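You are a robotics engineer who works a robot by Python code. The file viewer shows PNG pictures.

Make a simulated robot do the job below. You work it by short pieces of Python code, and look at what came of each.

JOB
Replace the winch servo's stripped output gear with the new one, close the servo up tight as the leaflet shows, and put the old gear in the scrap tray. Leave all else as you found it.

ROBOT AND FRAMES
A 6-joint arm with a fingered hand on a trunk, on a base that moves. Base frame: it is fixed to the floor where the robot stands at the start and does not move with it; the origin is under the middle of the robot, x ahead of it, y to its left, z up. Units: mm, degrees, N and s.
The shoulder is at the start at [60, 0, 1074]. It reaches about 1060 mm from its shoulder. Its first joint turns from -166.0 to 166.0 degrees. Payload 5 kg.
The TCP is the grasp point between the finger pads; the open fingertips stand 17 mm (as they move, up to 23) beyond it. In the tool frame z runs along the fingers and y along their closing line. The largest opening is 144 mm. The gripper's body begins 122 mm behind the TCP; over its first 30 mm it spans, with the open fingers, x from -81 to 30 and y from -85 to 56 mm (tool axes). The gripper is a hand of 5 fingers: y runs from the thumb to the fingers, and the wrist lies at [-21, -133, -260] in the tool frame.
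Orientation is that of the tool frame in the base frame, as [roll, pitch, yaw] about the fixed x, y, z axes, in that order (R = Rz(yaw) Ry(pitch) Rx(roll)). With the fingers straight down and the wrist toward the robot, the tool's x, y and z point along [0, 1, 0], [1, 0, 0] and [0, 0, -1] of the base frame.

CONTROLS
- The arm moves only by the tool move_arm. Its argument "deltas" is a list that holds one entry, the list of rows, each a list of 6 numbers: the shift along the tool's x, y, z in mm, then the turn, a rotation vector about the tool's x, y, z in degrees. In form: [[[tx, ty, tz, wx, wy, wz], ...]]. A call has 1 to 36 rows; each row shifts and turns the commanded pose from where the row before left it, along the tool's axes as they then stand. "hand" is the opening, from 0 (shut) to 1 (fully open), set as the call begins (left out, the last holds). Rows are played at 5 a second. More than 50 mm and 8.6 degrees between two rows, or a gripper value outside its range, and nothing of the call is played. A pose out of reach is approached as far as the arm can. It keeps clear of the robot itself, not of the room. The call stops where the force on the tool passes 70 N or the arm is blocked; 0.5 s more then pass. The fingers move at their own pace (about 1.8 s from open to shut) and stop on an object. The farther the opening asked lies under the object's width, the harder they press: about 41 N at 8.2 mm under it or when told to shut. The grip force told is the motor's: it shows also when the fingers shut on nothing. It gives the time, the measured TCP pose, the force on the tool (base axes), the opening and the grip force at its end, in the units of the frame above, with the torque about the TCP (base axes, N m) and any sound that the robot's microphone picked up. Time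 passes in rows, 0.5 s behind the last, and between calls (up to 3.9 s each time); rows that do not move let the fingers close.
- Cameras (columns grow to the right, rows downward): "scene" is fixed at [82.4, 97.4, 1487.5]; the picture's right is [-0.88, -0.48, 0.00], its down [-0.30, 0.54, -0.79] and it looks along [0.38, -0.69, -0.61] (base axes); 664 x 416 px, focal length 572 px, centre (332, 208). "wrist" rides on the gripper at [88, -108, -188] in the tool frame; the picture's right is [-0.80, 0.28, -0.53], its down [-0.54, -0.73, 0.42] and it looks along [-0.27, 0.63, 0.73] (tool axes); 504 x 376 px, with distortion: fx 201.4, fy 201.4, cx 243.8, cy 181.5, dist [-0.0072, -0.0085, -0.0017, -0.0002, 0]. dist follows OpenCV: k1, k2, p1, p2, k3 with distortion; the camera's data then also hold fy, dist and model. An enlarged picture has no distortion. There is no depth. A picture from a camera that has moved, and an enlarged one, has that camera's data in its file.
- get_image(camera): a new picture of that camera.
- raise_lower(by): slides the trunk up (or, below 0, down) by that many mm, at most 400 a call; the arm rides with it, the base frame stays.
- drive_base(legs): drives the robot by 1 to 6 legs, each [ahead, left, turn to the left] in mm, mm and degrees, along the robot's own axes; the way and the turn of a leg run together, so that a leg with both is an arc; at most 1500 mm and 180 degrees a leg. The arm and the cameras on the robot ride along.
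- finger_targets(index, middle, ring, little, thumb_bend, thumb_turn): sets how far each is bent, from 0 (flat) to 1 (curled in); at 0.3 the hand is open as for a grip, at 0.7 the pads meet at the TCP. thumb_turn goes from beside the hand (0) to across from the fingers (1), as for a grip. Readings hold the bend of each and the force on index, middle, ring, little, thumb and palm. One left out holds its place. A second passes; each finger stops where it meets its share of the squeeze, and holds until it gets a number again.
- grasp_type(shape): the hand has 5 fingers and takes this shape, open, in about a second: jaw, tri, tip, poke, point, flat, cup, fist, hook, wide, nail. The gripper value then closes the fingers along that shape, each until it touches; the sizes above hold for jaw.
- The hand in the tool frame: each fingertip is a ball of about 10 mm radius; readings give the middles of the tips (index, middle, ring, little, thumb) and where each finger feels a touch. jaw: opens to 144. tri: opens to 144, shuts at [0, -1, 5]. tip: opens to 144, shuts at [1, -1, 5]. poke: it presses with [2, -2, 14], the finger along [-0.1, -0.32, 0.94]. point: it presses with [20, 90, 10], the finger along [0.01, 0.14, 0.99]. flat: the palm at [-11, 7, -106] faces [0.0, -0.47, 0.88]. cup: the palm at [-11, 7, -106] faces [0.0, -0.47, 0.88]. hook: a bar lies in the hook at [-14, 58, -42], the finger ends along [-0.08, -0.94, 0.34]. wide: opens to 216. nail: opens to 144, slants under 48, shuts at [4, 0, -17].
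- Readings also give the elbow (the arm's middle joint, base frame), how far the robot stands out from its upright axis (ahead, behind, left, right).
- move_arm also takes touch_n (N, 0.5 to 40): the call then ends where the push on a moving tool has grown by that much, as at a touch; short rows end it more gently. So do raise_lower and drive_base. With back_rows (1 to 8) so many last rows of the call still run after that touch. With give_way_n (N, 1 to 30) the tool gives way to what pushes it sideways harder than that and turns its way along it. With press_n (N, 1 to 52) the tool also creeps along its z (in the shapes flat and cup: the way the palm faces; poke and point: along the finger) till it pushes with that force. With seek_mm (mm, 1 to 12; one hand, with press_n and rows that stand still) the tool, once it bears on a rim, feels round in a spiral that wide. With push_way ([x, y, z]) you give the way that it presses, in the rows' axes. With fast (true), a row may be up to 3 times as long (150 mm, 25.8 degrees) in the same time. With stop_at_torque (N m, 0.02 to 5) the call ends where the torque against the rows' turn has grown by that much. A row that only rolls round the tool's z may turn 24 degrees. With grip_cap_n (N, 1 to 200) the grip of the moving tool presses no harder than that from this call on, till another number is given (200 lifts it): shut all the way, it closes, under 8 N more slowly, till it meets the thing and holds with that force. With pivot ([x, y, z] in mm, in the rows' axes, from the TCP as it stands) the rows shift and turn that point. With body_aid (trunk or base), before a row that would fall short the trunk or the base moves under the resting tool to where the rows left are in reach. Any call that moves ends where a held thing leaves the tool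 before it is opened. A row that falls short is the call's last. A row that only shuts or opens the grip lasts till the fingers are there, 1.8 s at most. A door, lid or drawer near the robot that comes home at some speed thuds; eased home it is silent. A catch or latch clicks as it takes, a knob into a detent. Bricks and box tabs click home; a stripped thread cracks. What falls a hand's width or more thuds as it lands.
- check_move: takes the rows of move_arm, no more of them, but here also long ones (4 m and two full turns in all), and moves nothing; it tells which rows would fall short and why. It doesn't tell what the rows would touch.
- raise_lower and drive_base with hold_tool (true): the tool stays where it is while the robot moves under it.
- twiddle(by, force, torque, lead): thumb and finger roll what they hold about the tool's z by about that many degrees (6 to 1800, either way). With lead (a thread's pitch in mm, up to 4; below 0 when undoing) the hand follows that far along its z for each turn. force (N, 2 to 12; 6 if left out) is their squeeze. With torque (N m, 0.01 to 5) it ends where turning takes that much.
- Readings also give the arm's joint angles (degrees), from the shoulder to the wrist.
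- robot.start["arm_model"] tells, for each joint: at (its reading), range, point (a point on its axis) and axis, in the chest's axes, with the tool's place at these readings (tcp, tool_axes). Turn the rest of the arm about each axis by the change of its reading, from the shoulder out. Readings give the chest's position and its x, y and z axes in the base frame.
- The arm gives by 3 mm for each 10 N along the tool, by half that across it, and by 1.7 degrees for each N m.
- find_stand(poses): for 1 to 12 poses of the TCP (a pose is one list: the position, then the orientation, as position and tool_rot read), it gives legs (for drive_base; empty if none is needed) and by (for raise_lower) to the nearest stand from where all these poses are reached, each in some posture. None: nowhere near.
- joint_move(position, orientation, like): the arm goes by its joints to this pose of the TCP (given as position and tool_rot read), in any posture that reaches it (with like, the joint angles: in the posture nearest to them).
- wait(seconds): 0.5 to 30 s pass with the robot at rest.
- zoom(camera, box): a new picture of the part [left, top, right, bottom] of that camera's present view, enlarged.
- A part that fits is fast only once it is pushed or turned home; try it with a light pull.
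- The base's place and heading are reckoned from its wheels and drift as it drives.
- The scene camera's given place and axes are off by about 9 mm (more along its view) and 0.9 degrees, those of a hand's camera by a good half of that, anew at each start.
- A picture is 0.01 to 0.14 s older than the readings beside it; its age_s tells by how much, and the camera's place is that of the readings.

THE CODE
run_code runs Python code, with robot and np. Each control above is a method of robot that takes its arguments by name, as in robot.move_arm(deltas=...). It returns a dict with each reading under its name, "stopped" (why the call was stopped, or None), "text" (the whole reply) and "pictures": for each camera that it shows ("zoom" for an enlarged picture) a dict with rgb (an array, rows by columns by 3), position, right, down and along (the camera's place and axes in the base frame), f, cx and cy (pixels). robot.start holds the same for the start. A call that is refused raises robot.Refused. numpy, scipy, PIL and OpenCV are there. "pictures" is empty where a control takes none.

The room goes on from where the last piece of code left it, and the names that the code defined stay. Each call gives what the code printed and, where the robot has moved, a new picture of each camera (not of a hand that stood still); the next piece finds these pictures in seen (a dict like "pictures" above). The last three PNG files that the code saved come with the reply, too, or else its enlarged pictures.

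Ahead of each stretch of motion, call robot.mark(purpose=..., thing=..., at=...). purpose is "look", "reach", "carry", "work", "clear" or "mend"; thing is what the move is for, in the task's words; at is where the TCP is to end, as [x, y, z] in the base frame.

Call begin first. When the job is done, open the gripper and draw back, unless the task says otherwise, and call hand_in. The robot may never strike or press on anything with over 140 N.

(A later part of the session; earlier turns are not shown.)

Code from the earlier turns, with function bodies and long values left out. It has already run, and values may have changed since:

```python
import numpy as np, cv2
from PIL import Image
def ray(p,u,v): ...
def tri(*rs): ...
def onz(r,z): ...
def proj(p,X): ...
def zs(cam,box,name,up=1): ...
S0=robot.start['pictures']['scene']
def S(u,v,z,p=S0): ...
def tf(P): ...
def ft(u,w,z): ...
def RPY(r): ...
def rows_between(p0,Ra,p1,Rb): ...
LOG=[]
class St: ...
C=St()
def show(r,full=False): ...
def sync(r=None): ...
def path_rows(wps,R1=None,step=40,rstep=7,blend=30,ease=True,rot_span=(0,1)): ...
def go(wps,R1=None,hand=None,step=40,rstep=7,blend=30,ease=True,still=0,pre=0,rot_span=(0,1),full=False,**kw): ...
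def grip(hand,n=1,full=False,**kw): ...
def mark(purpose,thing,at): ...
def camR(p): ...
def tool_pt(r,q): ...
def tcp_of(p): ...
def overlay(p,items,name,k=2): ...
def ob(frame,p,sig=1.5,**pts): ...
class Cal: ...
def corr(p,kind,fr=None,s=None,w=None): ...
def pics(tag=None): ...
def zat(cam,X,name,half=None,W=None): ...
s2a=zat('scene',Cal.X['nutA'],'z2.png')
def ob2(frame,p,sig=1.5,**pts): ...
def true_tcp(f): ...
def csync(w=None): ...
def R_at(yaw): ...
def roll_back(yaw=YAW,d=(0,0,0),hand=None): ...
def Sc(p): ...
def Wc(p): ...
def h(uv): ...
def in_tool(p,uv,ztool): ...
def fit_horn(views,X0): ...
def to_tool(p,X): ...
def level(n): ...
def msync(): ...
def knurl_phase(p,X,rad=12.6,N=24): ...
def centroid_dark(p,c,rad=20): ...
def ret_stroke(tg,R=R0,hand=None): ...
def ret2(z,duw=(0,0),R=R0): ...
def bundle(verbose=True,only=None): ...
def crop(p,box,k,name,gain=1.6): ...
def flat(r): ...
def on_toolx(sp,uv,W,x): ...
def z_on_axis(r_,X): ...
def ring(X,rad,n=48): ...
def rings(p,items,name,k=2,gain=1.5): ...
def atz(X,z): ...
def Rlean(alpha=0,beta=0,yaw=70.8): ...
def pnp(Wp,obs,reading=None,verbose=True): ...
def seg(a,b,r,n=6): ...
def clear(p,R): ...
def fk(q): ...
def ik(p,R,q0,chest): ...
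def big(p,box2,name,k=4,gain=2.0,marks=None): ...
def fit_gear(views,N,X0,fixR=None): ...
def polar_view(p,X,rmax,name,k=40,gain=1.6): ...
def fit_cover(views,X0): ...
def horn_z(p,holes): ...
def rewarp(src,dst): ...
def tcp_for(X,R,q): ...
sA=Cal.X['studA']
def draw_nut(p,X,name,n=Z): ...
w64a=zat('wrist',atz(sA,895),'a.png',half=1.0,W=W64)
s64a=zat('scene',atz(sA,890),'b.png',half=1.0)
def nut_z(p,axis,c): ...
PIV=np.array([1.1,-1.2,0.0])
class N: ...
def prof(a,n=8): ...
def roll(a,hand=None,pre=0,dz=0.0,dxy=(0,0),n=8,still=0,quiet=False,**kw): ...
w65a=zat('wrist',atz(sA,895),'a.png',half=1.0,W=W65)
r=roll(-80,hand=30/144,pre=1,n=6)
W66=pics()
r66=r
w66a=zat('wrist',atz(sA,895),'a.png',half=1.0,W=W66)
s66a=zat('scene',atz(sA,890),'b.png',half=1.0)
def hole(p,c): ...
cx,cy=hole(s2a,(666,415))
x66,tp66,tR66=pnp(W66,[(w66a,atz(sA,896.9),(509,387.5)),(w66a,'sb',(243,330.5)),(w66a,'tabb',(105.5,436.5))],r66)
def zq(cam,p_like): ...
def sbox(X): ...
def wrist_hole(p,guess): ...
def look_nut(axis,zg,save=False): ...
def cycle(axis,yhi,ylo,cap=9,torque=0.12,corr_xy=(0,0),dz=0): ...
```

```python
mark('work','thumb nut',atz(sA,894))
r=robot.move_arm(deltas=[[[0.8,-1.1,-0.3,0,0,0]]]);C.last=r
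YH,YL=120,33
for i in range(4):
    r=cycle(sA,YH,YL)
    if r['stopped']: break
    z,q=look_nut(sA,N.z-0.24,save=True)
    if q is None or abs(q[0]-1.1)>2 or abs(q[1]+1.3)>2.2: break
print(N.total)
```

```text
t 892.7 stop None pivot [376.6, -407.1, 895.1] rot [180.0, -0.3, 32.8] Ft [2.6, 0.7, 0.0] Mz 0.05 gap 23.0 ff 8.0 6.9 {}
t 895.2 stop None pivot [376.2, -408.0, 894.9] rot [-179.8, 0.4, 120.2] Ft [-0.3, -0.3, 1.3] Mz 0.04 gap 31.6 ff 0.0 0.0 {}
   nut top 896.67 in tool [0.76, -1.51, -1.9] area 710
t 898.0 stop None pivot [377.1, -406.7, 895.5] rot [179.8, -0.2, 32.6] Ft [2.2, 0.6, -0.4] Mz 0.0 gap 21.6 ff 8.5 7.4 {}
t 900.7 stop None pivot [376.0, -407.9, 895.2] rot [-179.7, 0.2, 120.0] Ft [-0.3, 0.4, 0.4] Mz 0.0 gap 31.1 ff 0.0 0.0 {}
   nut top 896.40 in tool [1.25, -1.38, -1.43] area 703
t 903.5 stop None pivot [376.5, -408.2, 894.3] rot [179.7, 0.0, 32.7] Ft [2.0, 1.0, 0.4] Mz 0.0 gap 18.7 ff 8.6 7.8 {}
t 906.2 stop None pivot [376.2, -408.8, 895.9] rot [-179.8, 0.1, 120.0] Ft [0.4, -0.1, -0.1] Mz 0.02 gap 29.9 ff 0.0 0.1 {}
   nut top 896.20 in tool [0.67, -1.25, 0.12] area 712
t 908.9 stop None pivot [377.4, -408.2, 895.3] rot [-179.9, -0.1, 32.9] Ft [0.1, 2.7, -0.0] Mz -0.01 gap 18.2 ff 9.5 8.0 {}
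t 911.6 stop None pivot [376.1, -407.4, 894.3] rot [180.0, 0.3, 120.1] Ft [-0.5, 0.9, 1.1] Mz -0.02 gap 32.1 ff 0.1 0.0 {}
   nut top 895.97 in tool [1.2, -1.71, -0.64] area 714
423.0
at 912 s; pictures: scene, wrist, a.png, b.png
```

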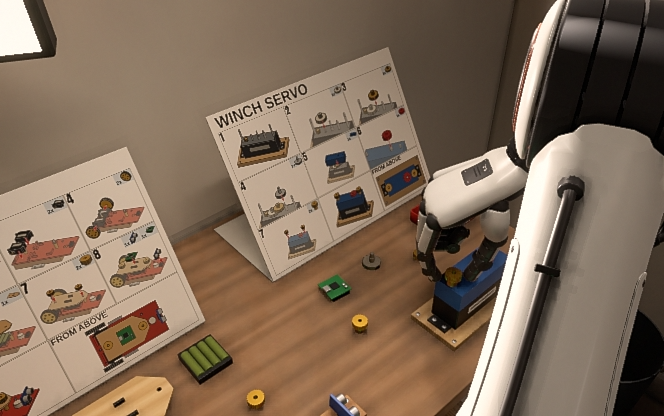

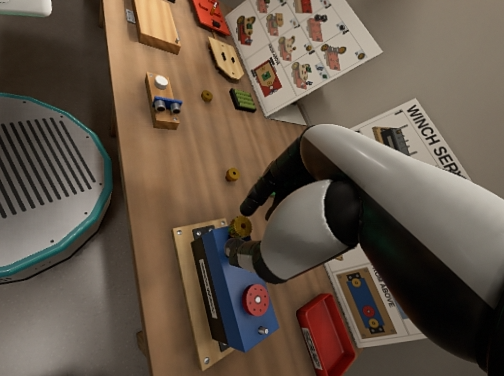

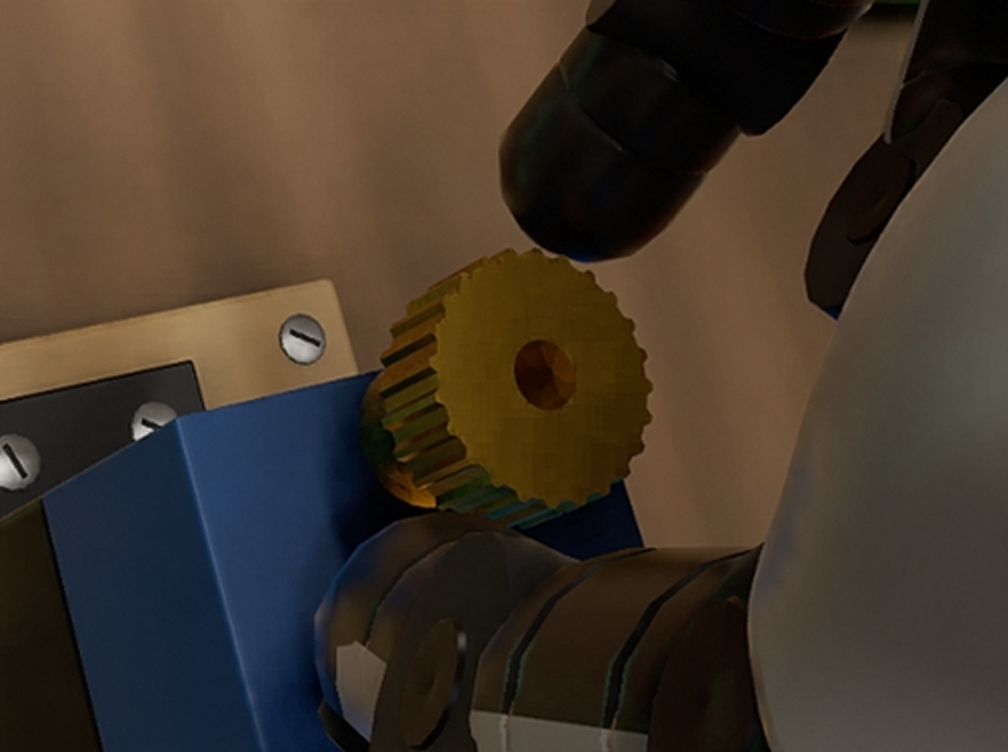

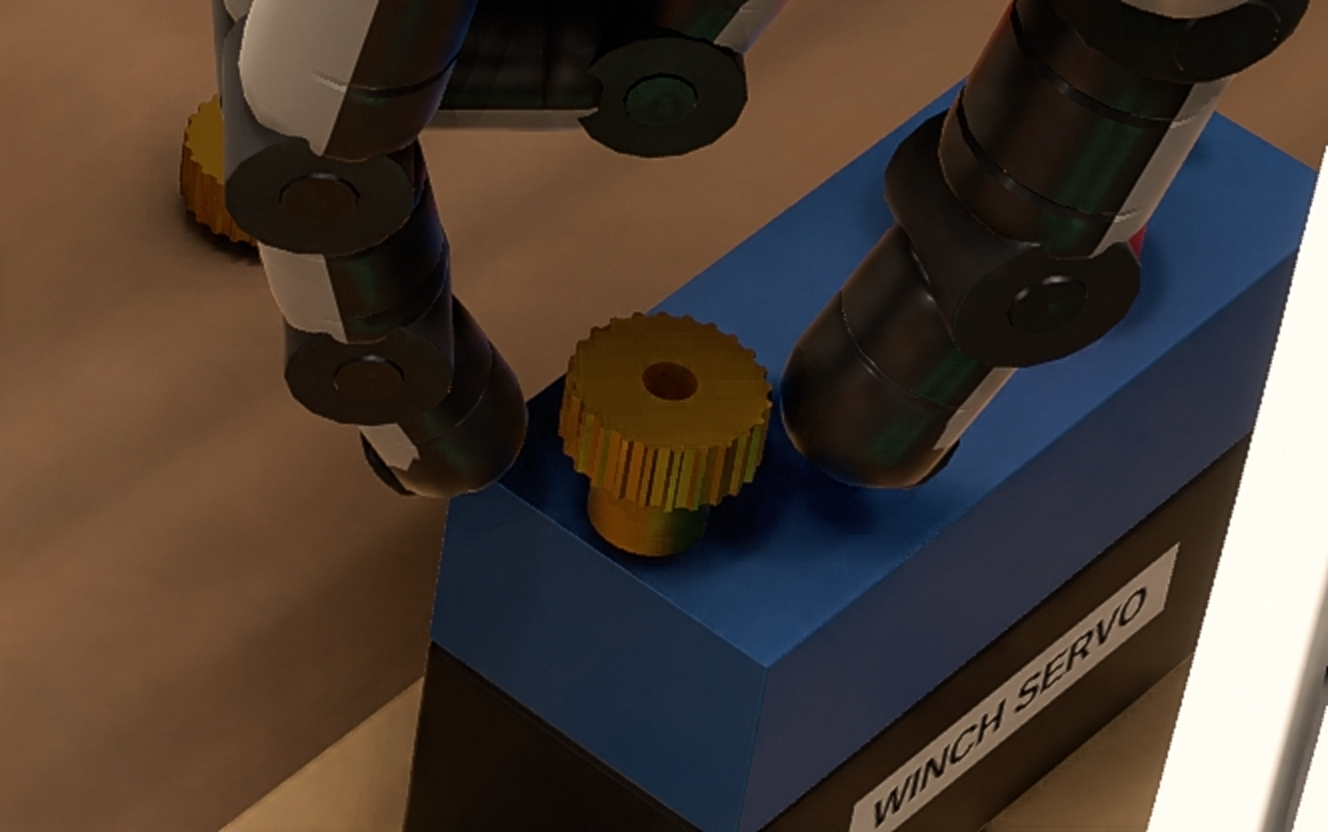

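```python
for i in range(12):
    if N.z<893.55: break
    r=cycle(sA,YH,YL,dz=0.24)
    if r['stopped']: break
    zp=N.z
    z,q=look_nut(sA,N.z-0.24,save=True)
    if q is None or abs(q[0]-1.1)>2 or abs(q[1]+1.3)>2.2 or zp-z<0.1: break
print(N.total)
```

```text
t 914.6 stop None pivot [377.2, -409.1, 894.5] rot [-180.0, -0.2, 32.8] Ft [1.3, 3.0, 0.3] Mz 0.02 gap 19.2 ff 9.1 7.3 {}
t 917.3 stop None pivot [376.1, -407.5, 896.4] rot [-179.8, 0.2, 120.0] Ft [-0.0, 0.1, 0.1] Mz -0.01 gap 31.8 ff 0.0 0.0 {}
   nut top 895.72 in tool [-0.08, -0.87, 0.32] area 702
t 920.3 stop None pivot [376.7, -407.9, 894.4] rot [180.0, -0.2, 32.7] Ft [1.8, 0.8, 0.1] Mz 0.04 gap 19.0 ff 9.3 7.1 {}
t 923.0 stop None pivot [376.3, -406.2, 894.5] rot [-179.7, 0.2, 119.9] Ft [0.4, 0.5, 0.4] Mz 0.03 gap 29.2 ff 0.0 0.1 {}
   nut top 895.46 in tool [0.55, -2.18, -0.54] area 718
t 925.9 stop None pivot [377.1, -407.3, 894.3] rot [179.7, -0.2, 32.8] Ft [2.1, 1.7, -0.7] Mz 0.04 gap 18.3 ff 10.1 8.1 {}
t 928.7 stop None pivot [376.0, -407.8, 894.1] rot [-180.0, 0.1, 119.7] Ft [-0.4, 0.9, 0.4] Mz -0.03 gap 30.8 ff 0.0 0.0 {}
   nut top 895.24 in tool [0.48, -1.56, -0.86] area 698
t 931.6 stop None pivot [376.9, -408.4, 893.6] rot [179.7, 0.0, 32.9] Ft [3.3, -1.3, -0.2] Mz 0.03 gap 21.0 ff 7.7 8.2 {}
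t 934.4 stop None pivot [376.3, -408.1, 894.9] rot [-179.9, 0.1, 120.0] Ft [-0.8, 0.4, 0.2] Mz 0.03 gap 29.8 ff 0.0 0.0 {}
   nut top 894.99 in tool [0.25, -1.15, -0.31] area 701
t 937.3 stop None pivot [376.7, -407.9, 896.0] rot [179.6, 0.1, 32.9] Ft [2.7, 0.6, -0.1] Mz 0.04 gap 17.9 ff 9.2 7.1 {}
t 940.0 stop None pivot [375.9, -408.3, 894.3] rot [-179.8, 0.2, 120.0] Ft [0.6, -0.5, 0.4] Mz -0.02 gap 30.1 ff 0.1 0.0 {}
   nut top 894.73 in tool [-0.16, -0.6, -0.16] area 711
t 942.8 stop None pivot [377.9, -407.2, 893.9] rot [179.8, -0.2, 32.7] Ft [0.7, 0.7, -0.4] Mz 0.03 gap 18.9 ff 8.8 7.5 {}
t 945.5 stop None pivot [376.4, -408.2, 894.1] rot [-179.7, 0.4, 119.8] Ft [-0.1, 0.0, 0.4] Mz 0.02 gap 31.5 ff 0.1 0.0 {}
   nut top 894.52 in tool [0.55, -1.31, -0.5] area 698
t 948.3 stop None pivot [375.8, -407.8, 893.9] rot [179.8, 0.2, 32.7] Ft [1.7, 1.7, -0.7] Mz 0.05 gap 19.0 ff 9.1 8.1 {}
t 951.2 stop None pivot [376.4, -408.2, 894.1] rot [-179.9, 0.1, 120.0] Ft [-0.2, -0.3, -0.4] Mz 0.01 gap 30.8 ff 0.0 0.1 {}
   nut top 894.29 in tool [0.45, -1.5, -0.5] area 702
t 953.9 stop None pivot [375.9, -407.4, 893.5] rot [180.0, 0.0, 32.7] Ft [1.6, -1.1, -0.3] Mz 0.01 gap 18.9 ff 8.1 9.8 {}
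t 956.8 stop None pivot [376.3, -408.9, 893.0] rot [-179.9, 0.0, 120.1] Ft [0.4, 0.5, -0.4] Mz -0.03 gap 31.1 ff 0.0 0.0 {}
   nut top 894.04 in tool [0.71, -1.77, -0.26] area 706
t 959.6 stop None pivot [375.7, -408.3, 893.4] rot [-180.0, -0.1, 32.9] Ft [1.3, 2.0, 0.0] Mz 0.0 gap 18.8 ff 9.4 7.6 {}
t 962.3 stop None pivot [375.7, -407.8, 893.4] rot [-179.9, 0.0, 120.0] Ft [-0.1, 0.3, 1.0] Mz -0.01 gap 33.7 ff 0.0 0.0 {}
   nut top 893.79 in tool [-0.06, -1.12, -0.57] area 708
t 965.3 stop None pivot [376.2, -408.2, 893.7] rot [179.7, -0.1, 32.5] Ft [2.5, 1.9, -0.7] Mz 0.03 gap 20.8 ff 8.7 6.8 {}
t 968.0 stop None pivot [376.0, -408.4, 893.0] rot [-180.0, 0.2, 119.9] Ft [-0.2, -0.3, -0.1] Mz -0.01 gap 31.5 ff 0.1 0.0 {}
   nut top 893.56 in tool [0.75, -1.18, -0.62] area 694
t 970.9 stop None pivot [375.9, -407.3, 892.2] rot [179.9, 0.2, 32.8] Ft [2.2, -1.2, -0.4] Mz 0.04 gap 21.1 ff 7.6 8.2 {}
t 973.6 stop None pivot [376.3, -408.2, 894.0] rot [-179.8, 0.1, 120.1] Ft [0.5, -0.4, 0.0] Mz 0.03 gap 31.1 ff 0.0 0.0 {}
   nut top 893.31 in tool [0.41, -0.73, 0.19] area 698
1380.0
at 974 s; pictures: scene, wrist, a.png, b.png
```

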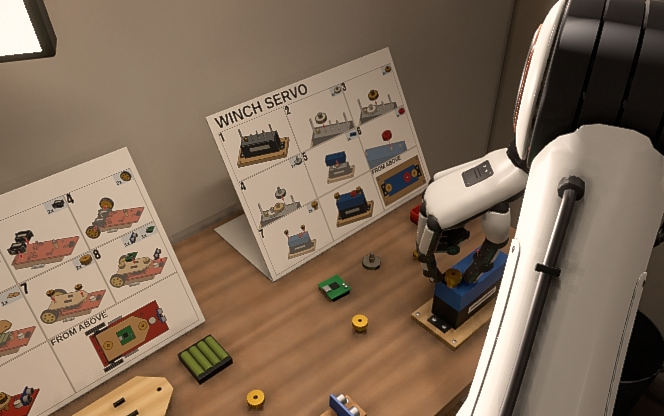

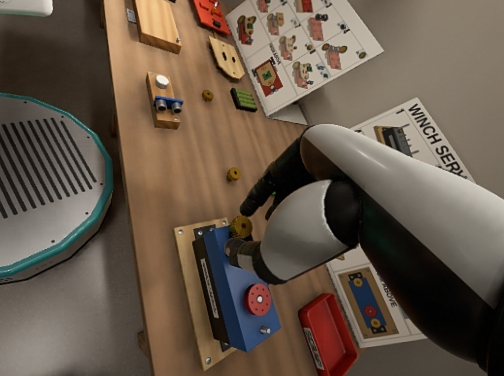

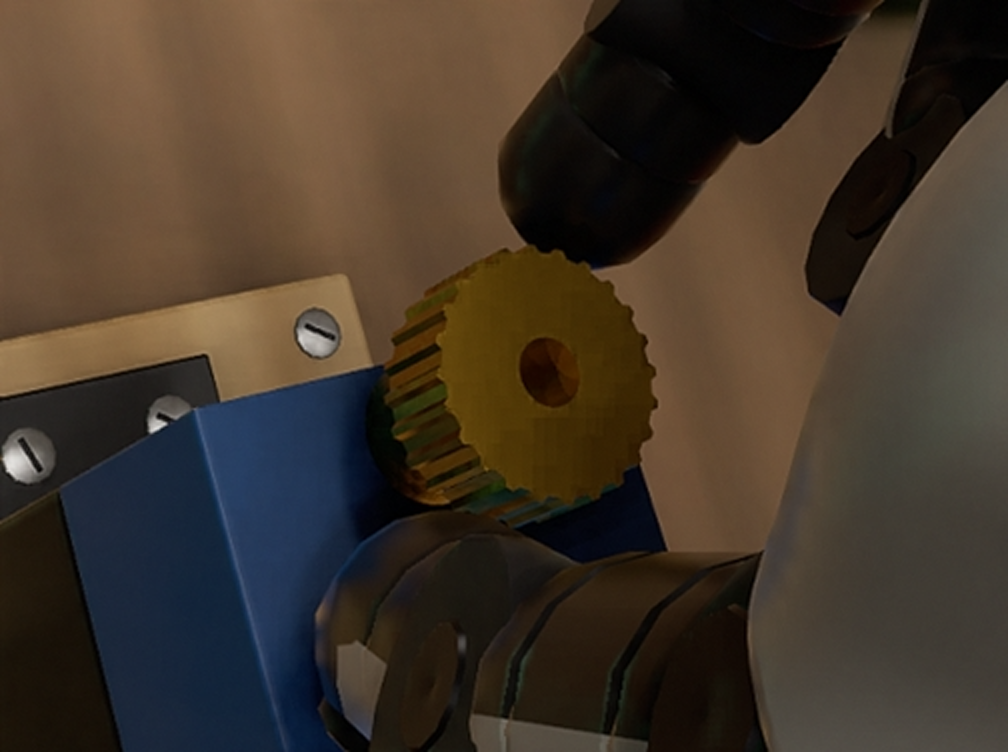

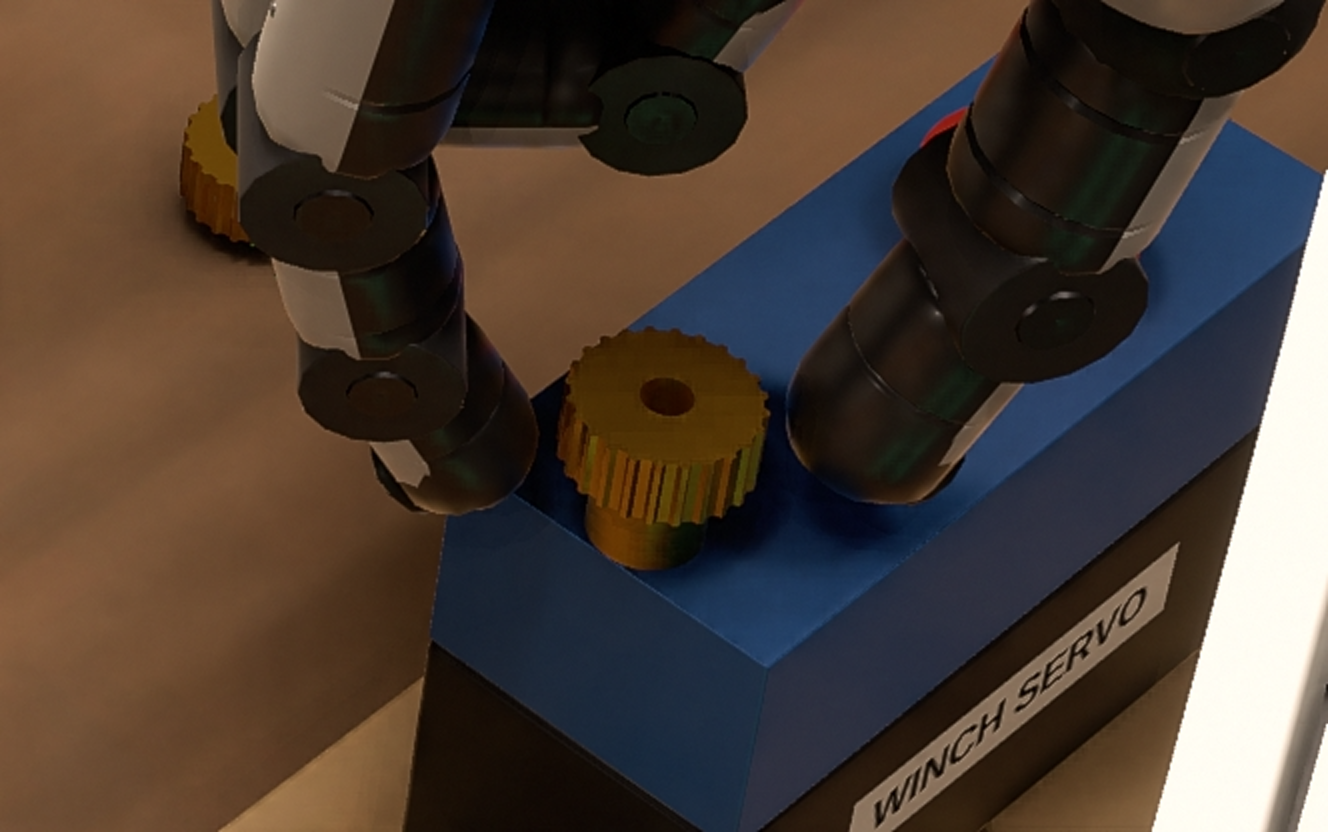

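```python
def slow(a,step=4.0,pre=1,cap=12,torque=0.15,still=0):
    n=int(np.ceil(a/step))
    rows=[[0.]*6 for _ in range(pre)]+[[0,0,0,0,0,float(a/n)] for _ in range(n)]+[[0.]*6 for _ in range(still)]
    y0=N.yaw
    r=robot.move_arm(deltas=[rows],pivot=[float(x) for x in PIV],hand=0.0,grip_cap_n=cap,stop_at_torque=torque)
    C.last=r;LOG.append(r)
    N.yaw=r['tool_rot'][2] if r['stopped'] else N.yaw-a
    N.total+=y0-N.yaw
    show(r)
    return r
r=slow(87)
W67=pics();r67=r
w67a=zq('wrist',[240-42,226-31.3,240+42,226+31.3]);Image.fromarray(cv2.resize(w67a['rgb'],None,fx=2,fy=2,interpolation=cv2.INTER_CUBIC)).save('a.png')
s67a=zat('scene',atz(sA,890),'b.png',half=1.0)
print(N.yaw,N.total)
```

```text
t 979.2 stop: None | uwz [377.29, -409.95, 892.8] rot [-179.8, 0.3, 33.2] F [-1.9, -2.1, -0.2] M [-0.02, -0.01, 0.05] gap 19.3 grip 11.3 ff [11.9, 0.0, 0.1, 0.0, 10.7, 0.0]
  extra {'touch': [[0.3, 11.4, 4.9], None, None, None, [-2.3, -12.9, 3.6]], "joints allow a turn about the tool's z of": [0.0, -100.0]}
  tips [1.4, 17.8, 4.8] [-2.2, -21.5, 3.9] chest z 1074.4
settled uwz [377.98, -410.22, 892.42] [-179.89, 0.01, 33.24]
33 1467.0
at 979 s; pictures: scene, wrist, a.png, b.png
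```

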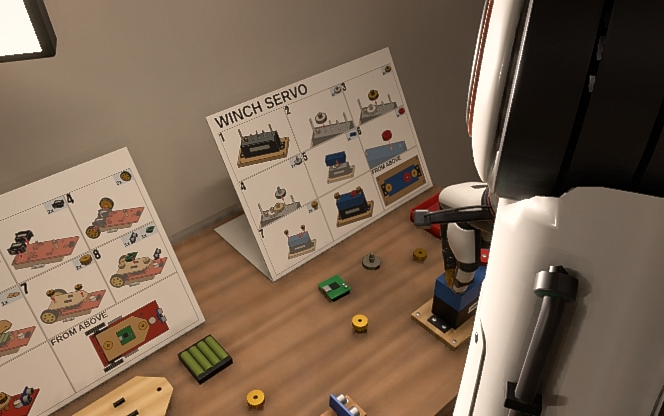

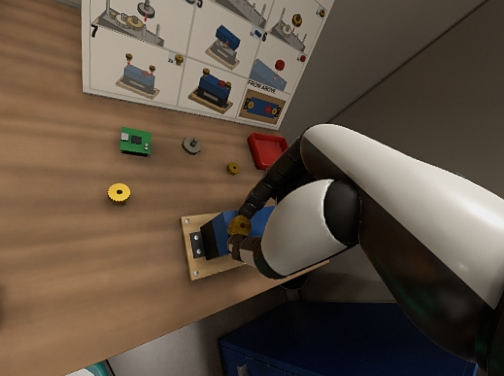

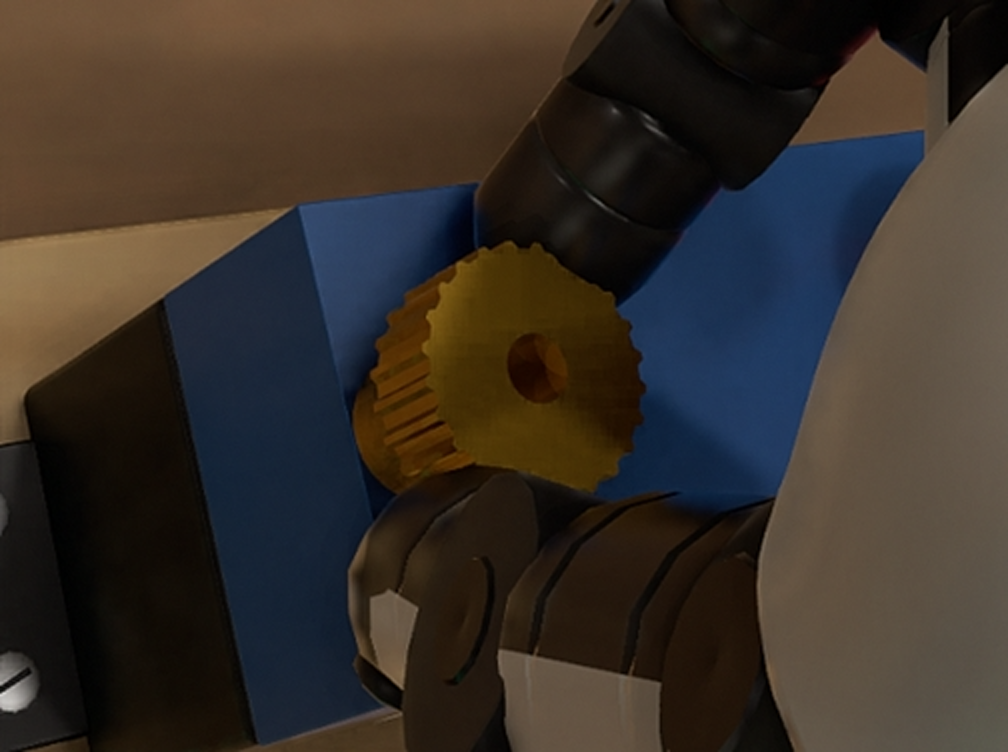

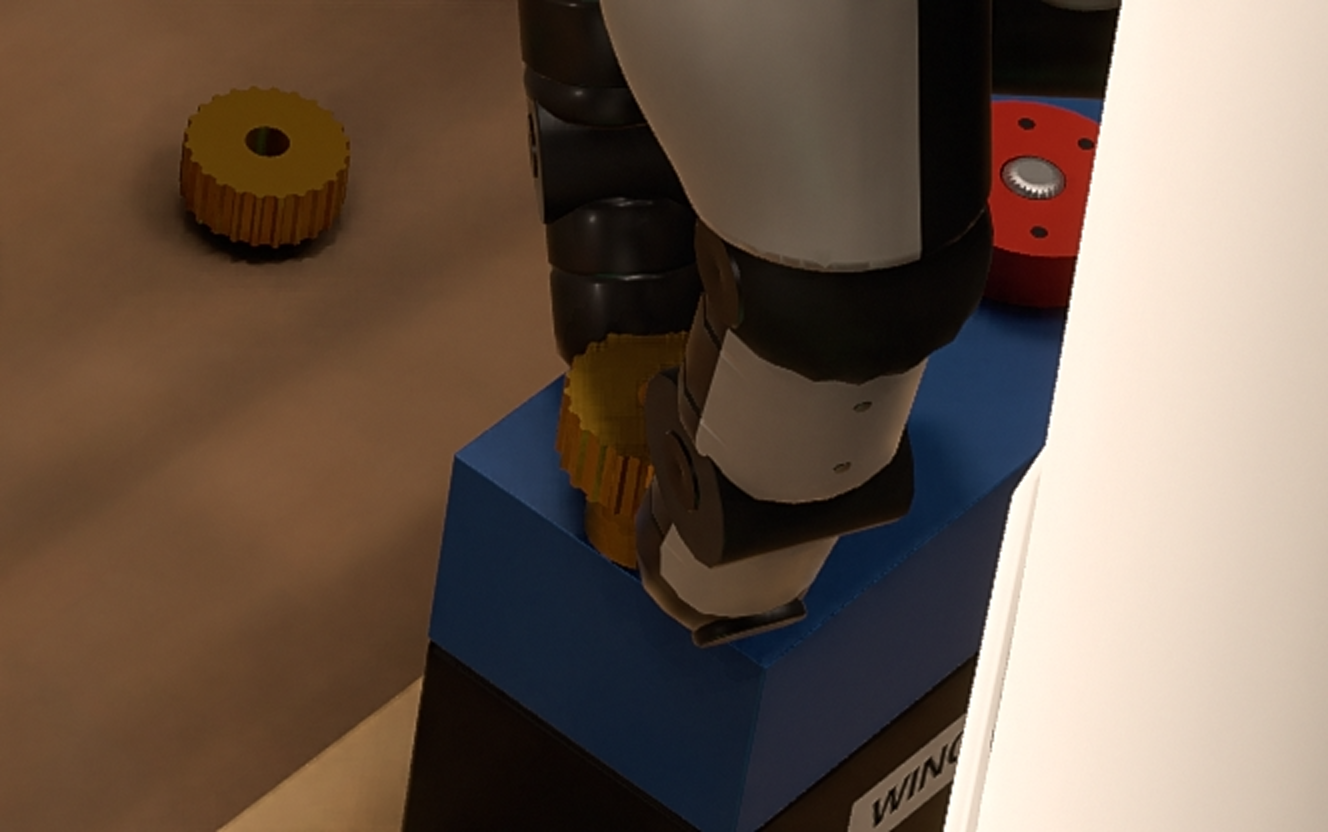

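```python
def mtorque(k=3,s=0.5):
    M=[];F=[]
    for i in range(k):
        r=robot.wait(seconds=s);M.append(r['moment']);F.append(r['wrist_force'])
    print('M',M,'F',F);return np.mean(M,axis=0),np.mean(F,axis=0),r
M,F,r=mtorque();print(M,F);print(r['text'][:400])
```

```text
M [[-0.03, -0.05, 0.11], [-0.06, -0.01, 0.05], [-0.04, 0.01, 0.09]] F [[-1.2, -1.0, 0.7], [-0.6, -1.9, 0.0], [-0.3, -1.3, -0.1]]
[-0.  -0.   0.1] [-0.7 -1.4  0.2]
time_s: 980.7
position: [219.8, -511.8, 893.0]
tool_rot: [-179.9, 0.3, 33.3]
wrist_force: [-0.3, -1.3, -0.1]
mean force: [-0.65, -2.04, -0.02]
moment: [-0.04, 0.01, 0.09]
finger_gap: 18.7
grip_force: 12.3
shape: tip
bend: [0.65, 1.0, 1.0, 1.0, 0.65, 1.0]
finger forces: [10.8, 0.0, 0.1, 0.1, 10.1, 0.0]
fingertips: [[1.3, 19.6, 6.9], [-12.1, -3.2, -82.2], [-35.1, -5.8, -92.9], [-52.8, -8.0, -100.4],
at 981 s; pictures: scene, wrist
```

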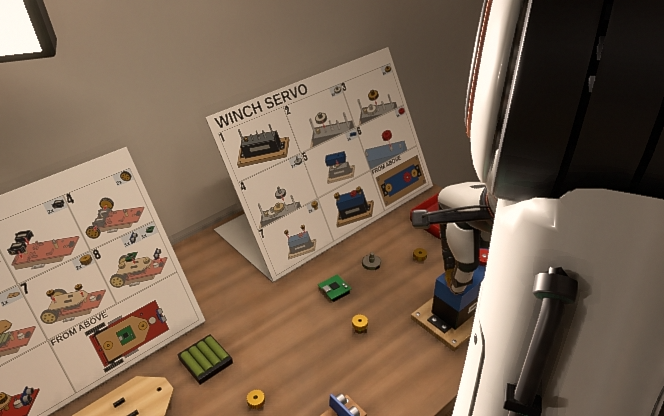

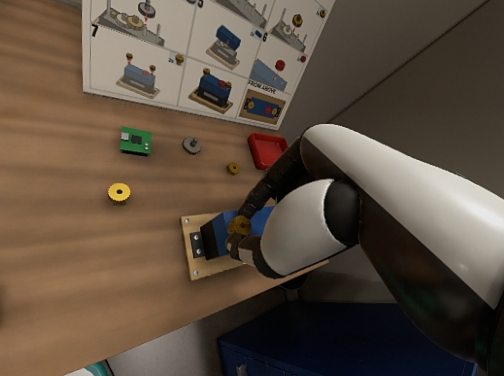

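```python
r=roll(N.yaw-105,hand=31/144,pre=1,n=6)
z,q=look_nut(sA,893.1,save=True)
for i in range(3):
    s=zq('scene',sbox(atz(sA,890)));c=np.array(proj(Sc(s),atz(sA,893.1)))-0.5
    for it in range(2): c=np.array(centroid_dark(s,np.round(c)))
    print(round(z_on_axis(ray(Sc(s),c[0]+0.5,c[1]+0.5),sA),2))
Image.fromarray(cv2.resize(rewarp(s2a,N.s),None,fx=2,fy=2,interpolation=cv2.INTER_CUBIC)).save('c.png')
```

```text
t 983.3 stop None pivot [377.4, -407.6, 892.1] rot [179.8, 0.6, 105.0] Ft [0.3, -0.1, -0.2] Mz 0.0 gap 29.7 ff 0.0 0.0 {}
   nut top 893.18 in tool [0.77, -1.28, 0.16] area 740
893.18
893.18
893.18
at 983 s; pictures: scene, wrist, a.png, b.png, c.png
```

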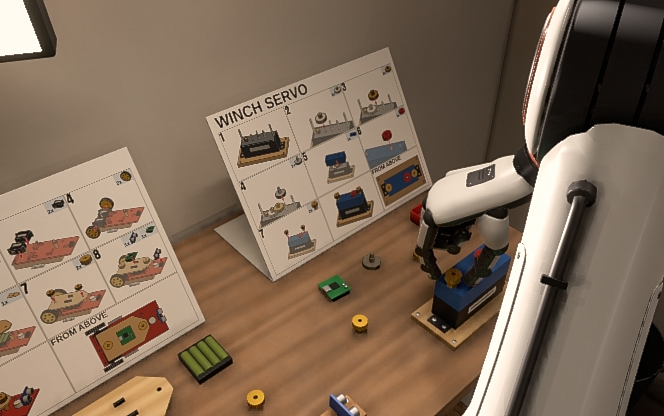

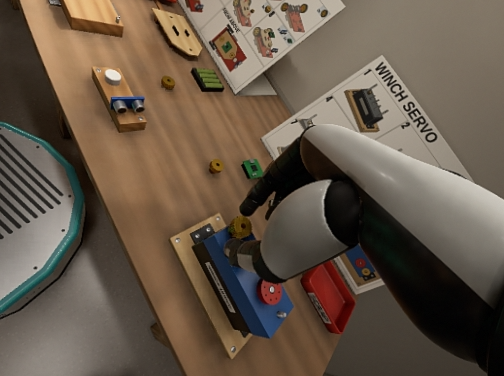

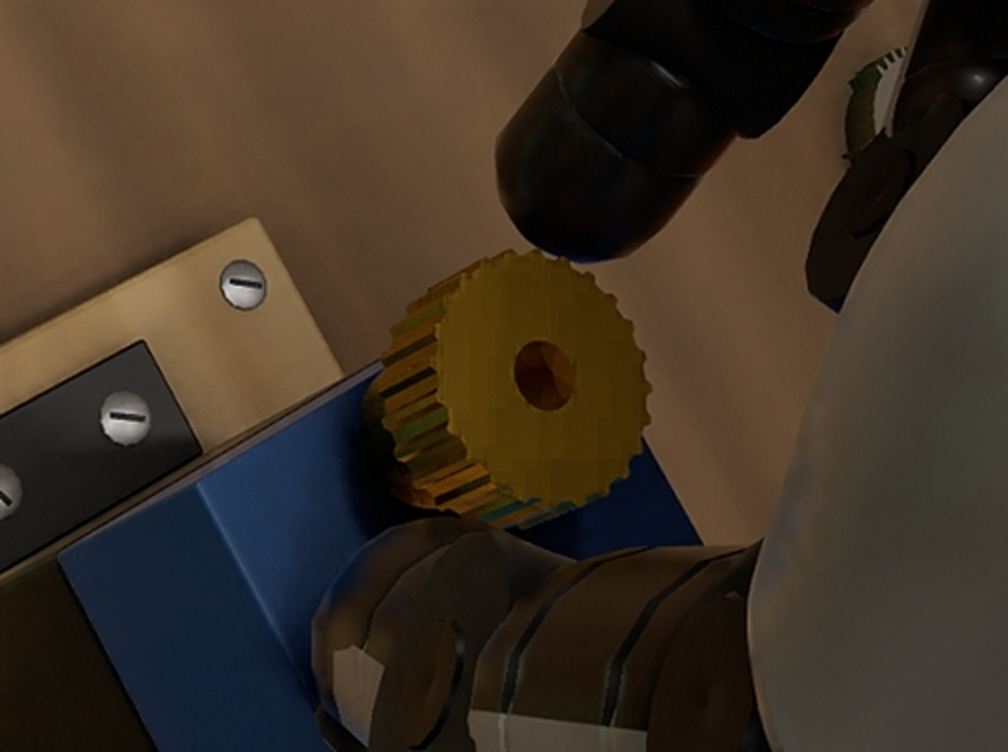

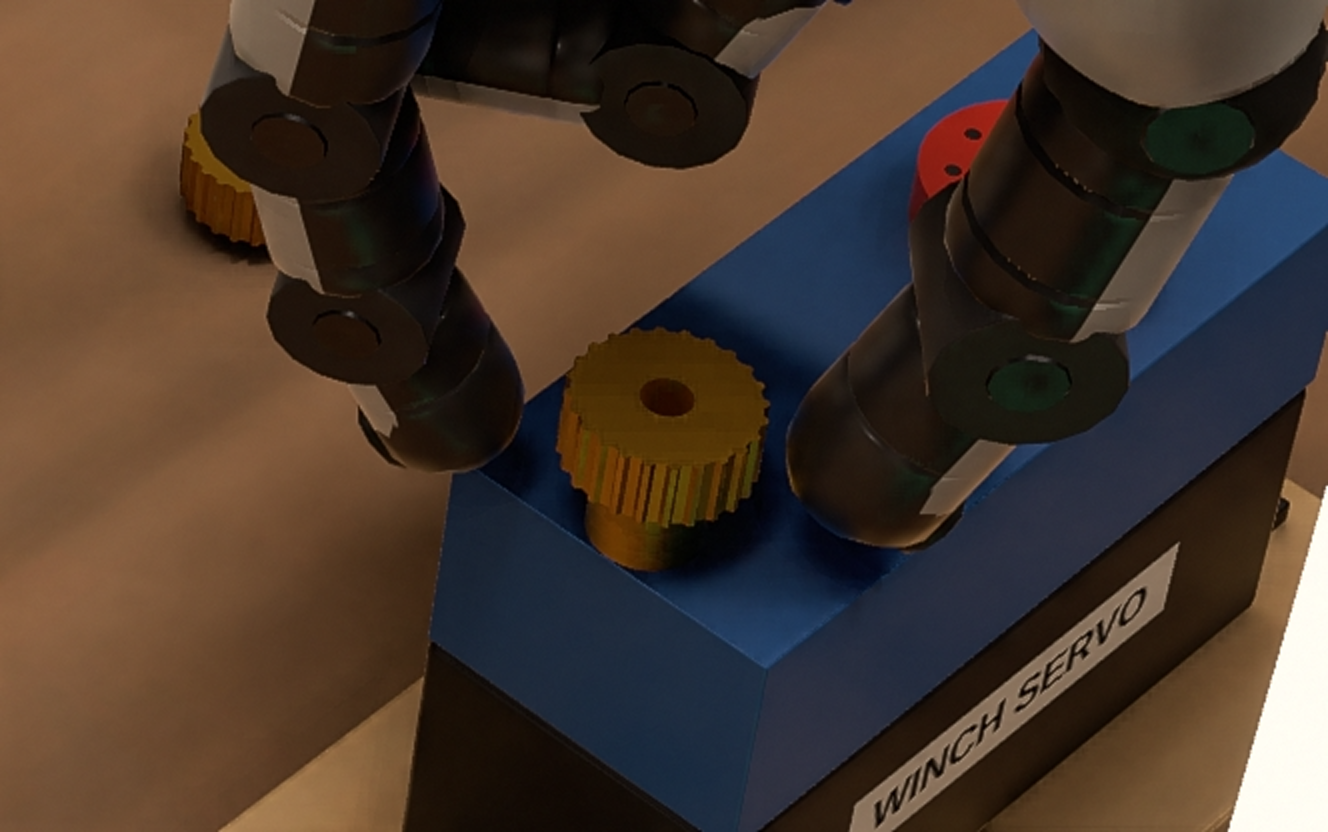

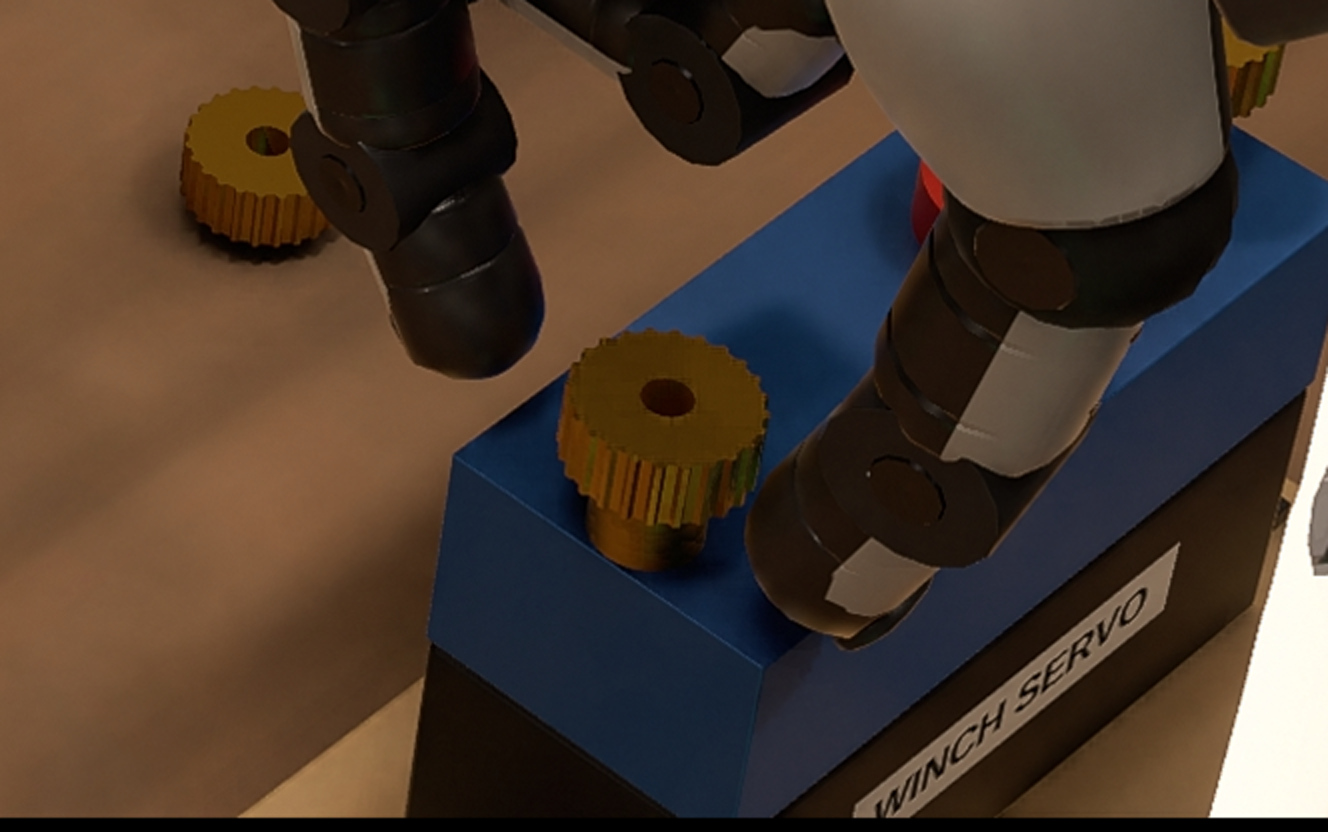

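```python
sBefore=N.s
r=slow(32,step=2.5,cap=21,torque=0.13)
M,F,r=mtorque(2)
s68=zq('scene',sbox(atz(sA,890)))
def crop2(ps,c,name,hw=70,hh=70,k=5):
    ims=[cv2.resize(p['rgb'][int(c[1])-hh:int(c[1])+hh,int(c[0])-hw:int(c[0])+hw],None,fx=k,fy=k,interpolation=cv2.INTER_CUBIC) for p in ps]
    im=np.hstack(ims).astype(float);im=np.clip(im*1.6,0,255).astype(np.uint8);Image.fromarray(im).save(name)
crop2([sBefore,s68],(332,220),'a.png')
print(N.yaw)
```

```text
t 988.6 stop: None | uwz [378.63, -410.44, 892.4] rot [179.8, 0.0, 73.5] F [1.7, 0.0, 0.8] M [0.01, -0.04, 0.09] gap 17.5 grip 21.0 ff [21.4, 0.0, 0.0, 0.0, 19.7, 0.1]
  extra {'touch': [[1.7, 12.3, 6.3], None, None, None, [-0.2, -13.5, 4.1]], "joints allow a turn about the tool's z of": [40.0, -60.0]}
  tips [1.8, 18.2, 5.9] [-0.4, -20.0, 4.1] chest z 1074.5
M [[0.01, -0.04, 0.09], [0.0, -0.04, 0.08]] F [[-0.3, -1.5, 0.4], [-0.1, -1.2, -0.1]]
73
at 990 s; pictures: scene, wrist, a.png
```

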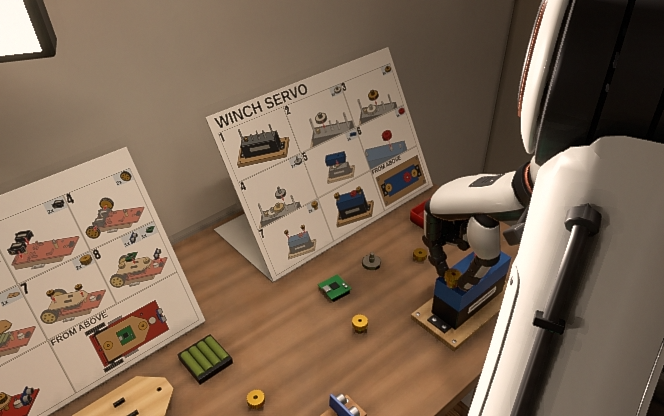

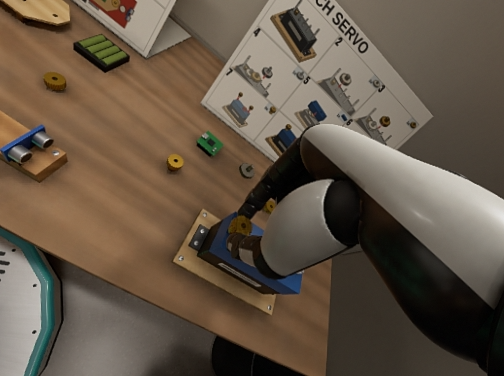

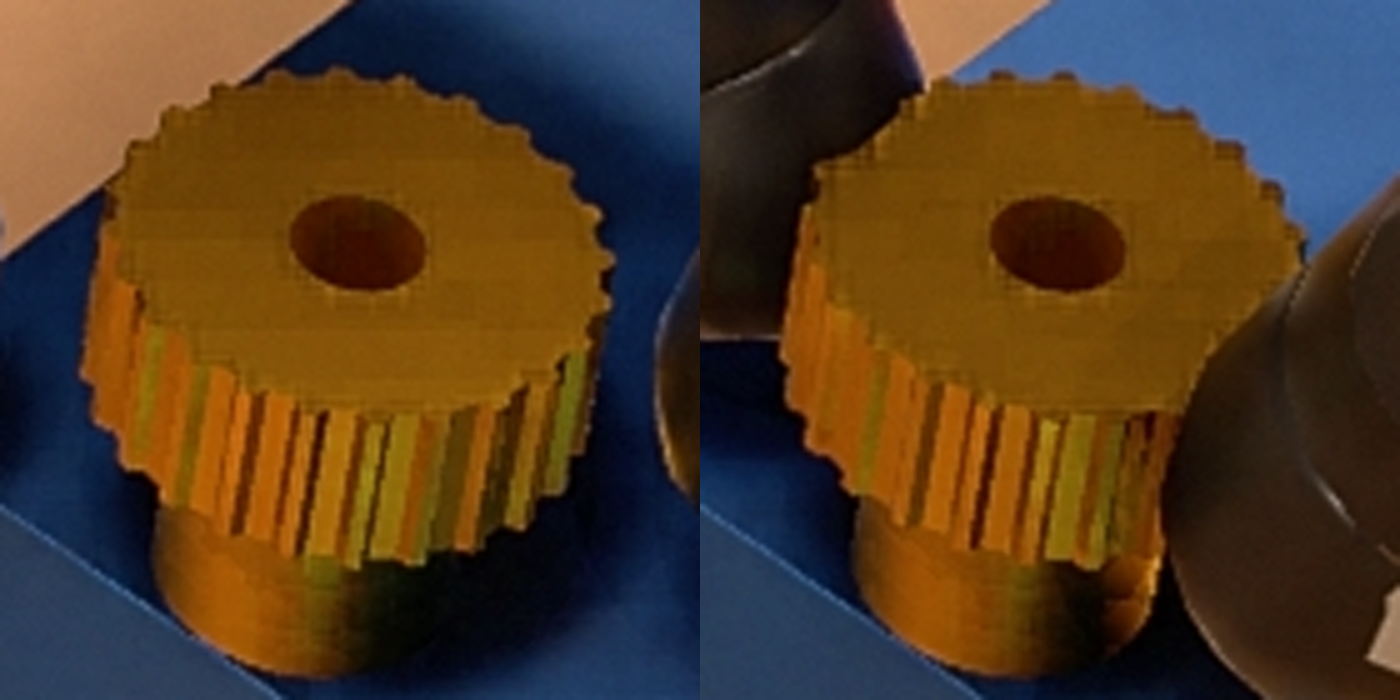

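```python
def top_z(axis,zg):
    s=zq('scene',sbox(atz(axis,890)));c=np.array(proj(Sc(s),atz(axis,zg)))-0.5
    for it in range(2): c=np.array(centroid_dark(s,np.round(c)))
    return round(z_on_axis(ray(Sc(s),c[0]+0.5,c[1]+0.5),axis),2),s
print(top_z(sA,893.1)[0])
w_a=zq('wrist',[240-42,226-31.3,240+42,226+31.3])
r=slow(12,step=2.0,pre=0,cap=21,torque=0.08)
M,F,r=mtorque(2)
z,s69=top_z(sA,893.1);print(z)
w_b=zq('wrist',[240-42,226-31.3,240+42,226+31.3])
crop2([s68,s69],(332,220),'a.png')
crop2([w_a,w_b],(255,190),'b.png',hw=87,hh=87,k=4)
print(N.yaw)
```

```text
893.13
t 991.1 stop: None | uwz [378.56, -410.25, 892.6] rot [-179.9, -0.3, 61.4] F [1.3, -0.7, 0.1] M [-0.01, -0.07, 0.19] gap 17.5 grip 21.4 ff [21.5, 0.0, 0.1, 0.1, 20.1, 0.0]
  extra {'touch': [[0.1, 11.5, 6.0], None, None, None, [0.0, -12.5, 3.9]], "joints allow a turn about the tool's z of": [30.0, -70.0]}
  tips [1.8, 18.2, 5.9] [-0.4, -20.0, 4.1] chest z 1074.5
M [[0.01, -0.04, 0.15], [-0.03, -0.08, 0.14]] F [[2.0, 0.4, 0.2], [0.8, -0.1, 0.1]]
893.1
61
at 992 s; pictures: scene, wrist, a.png, b.png
```

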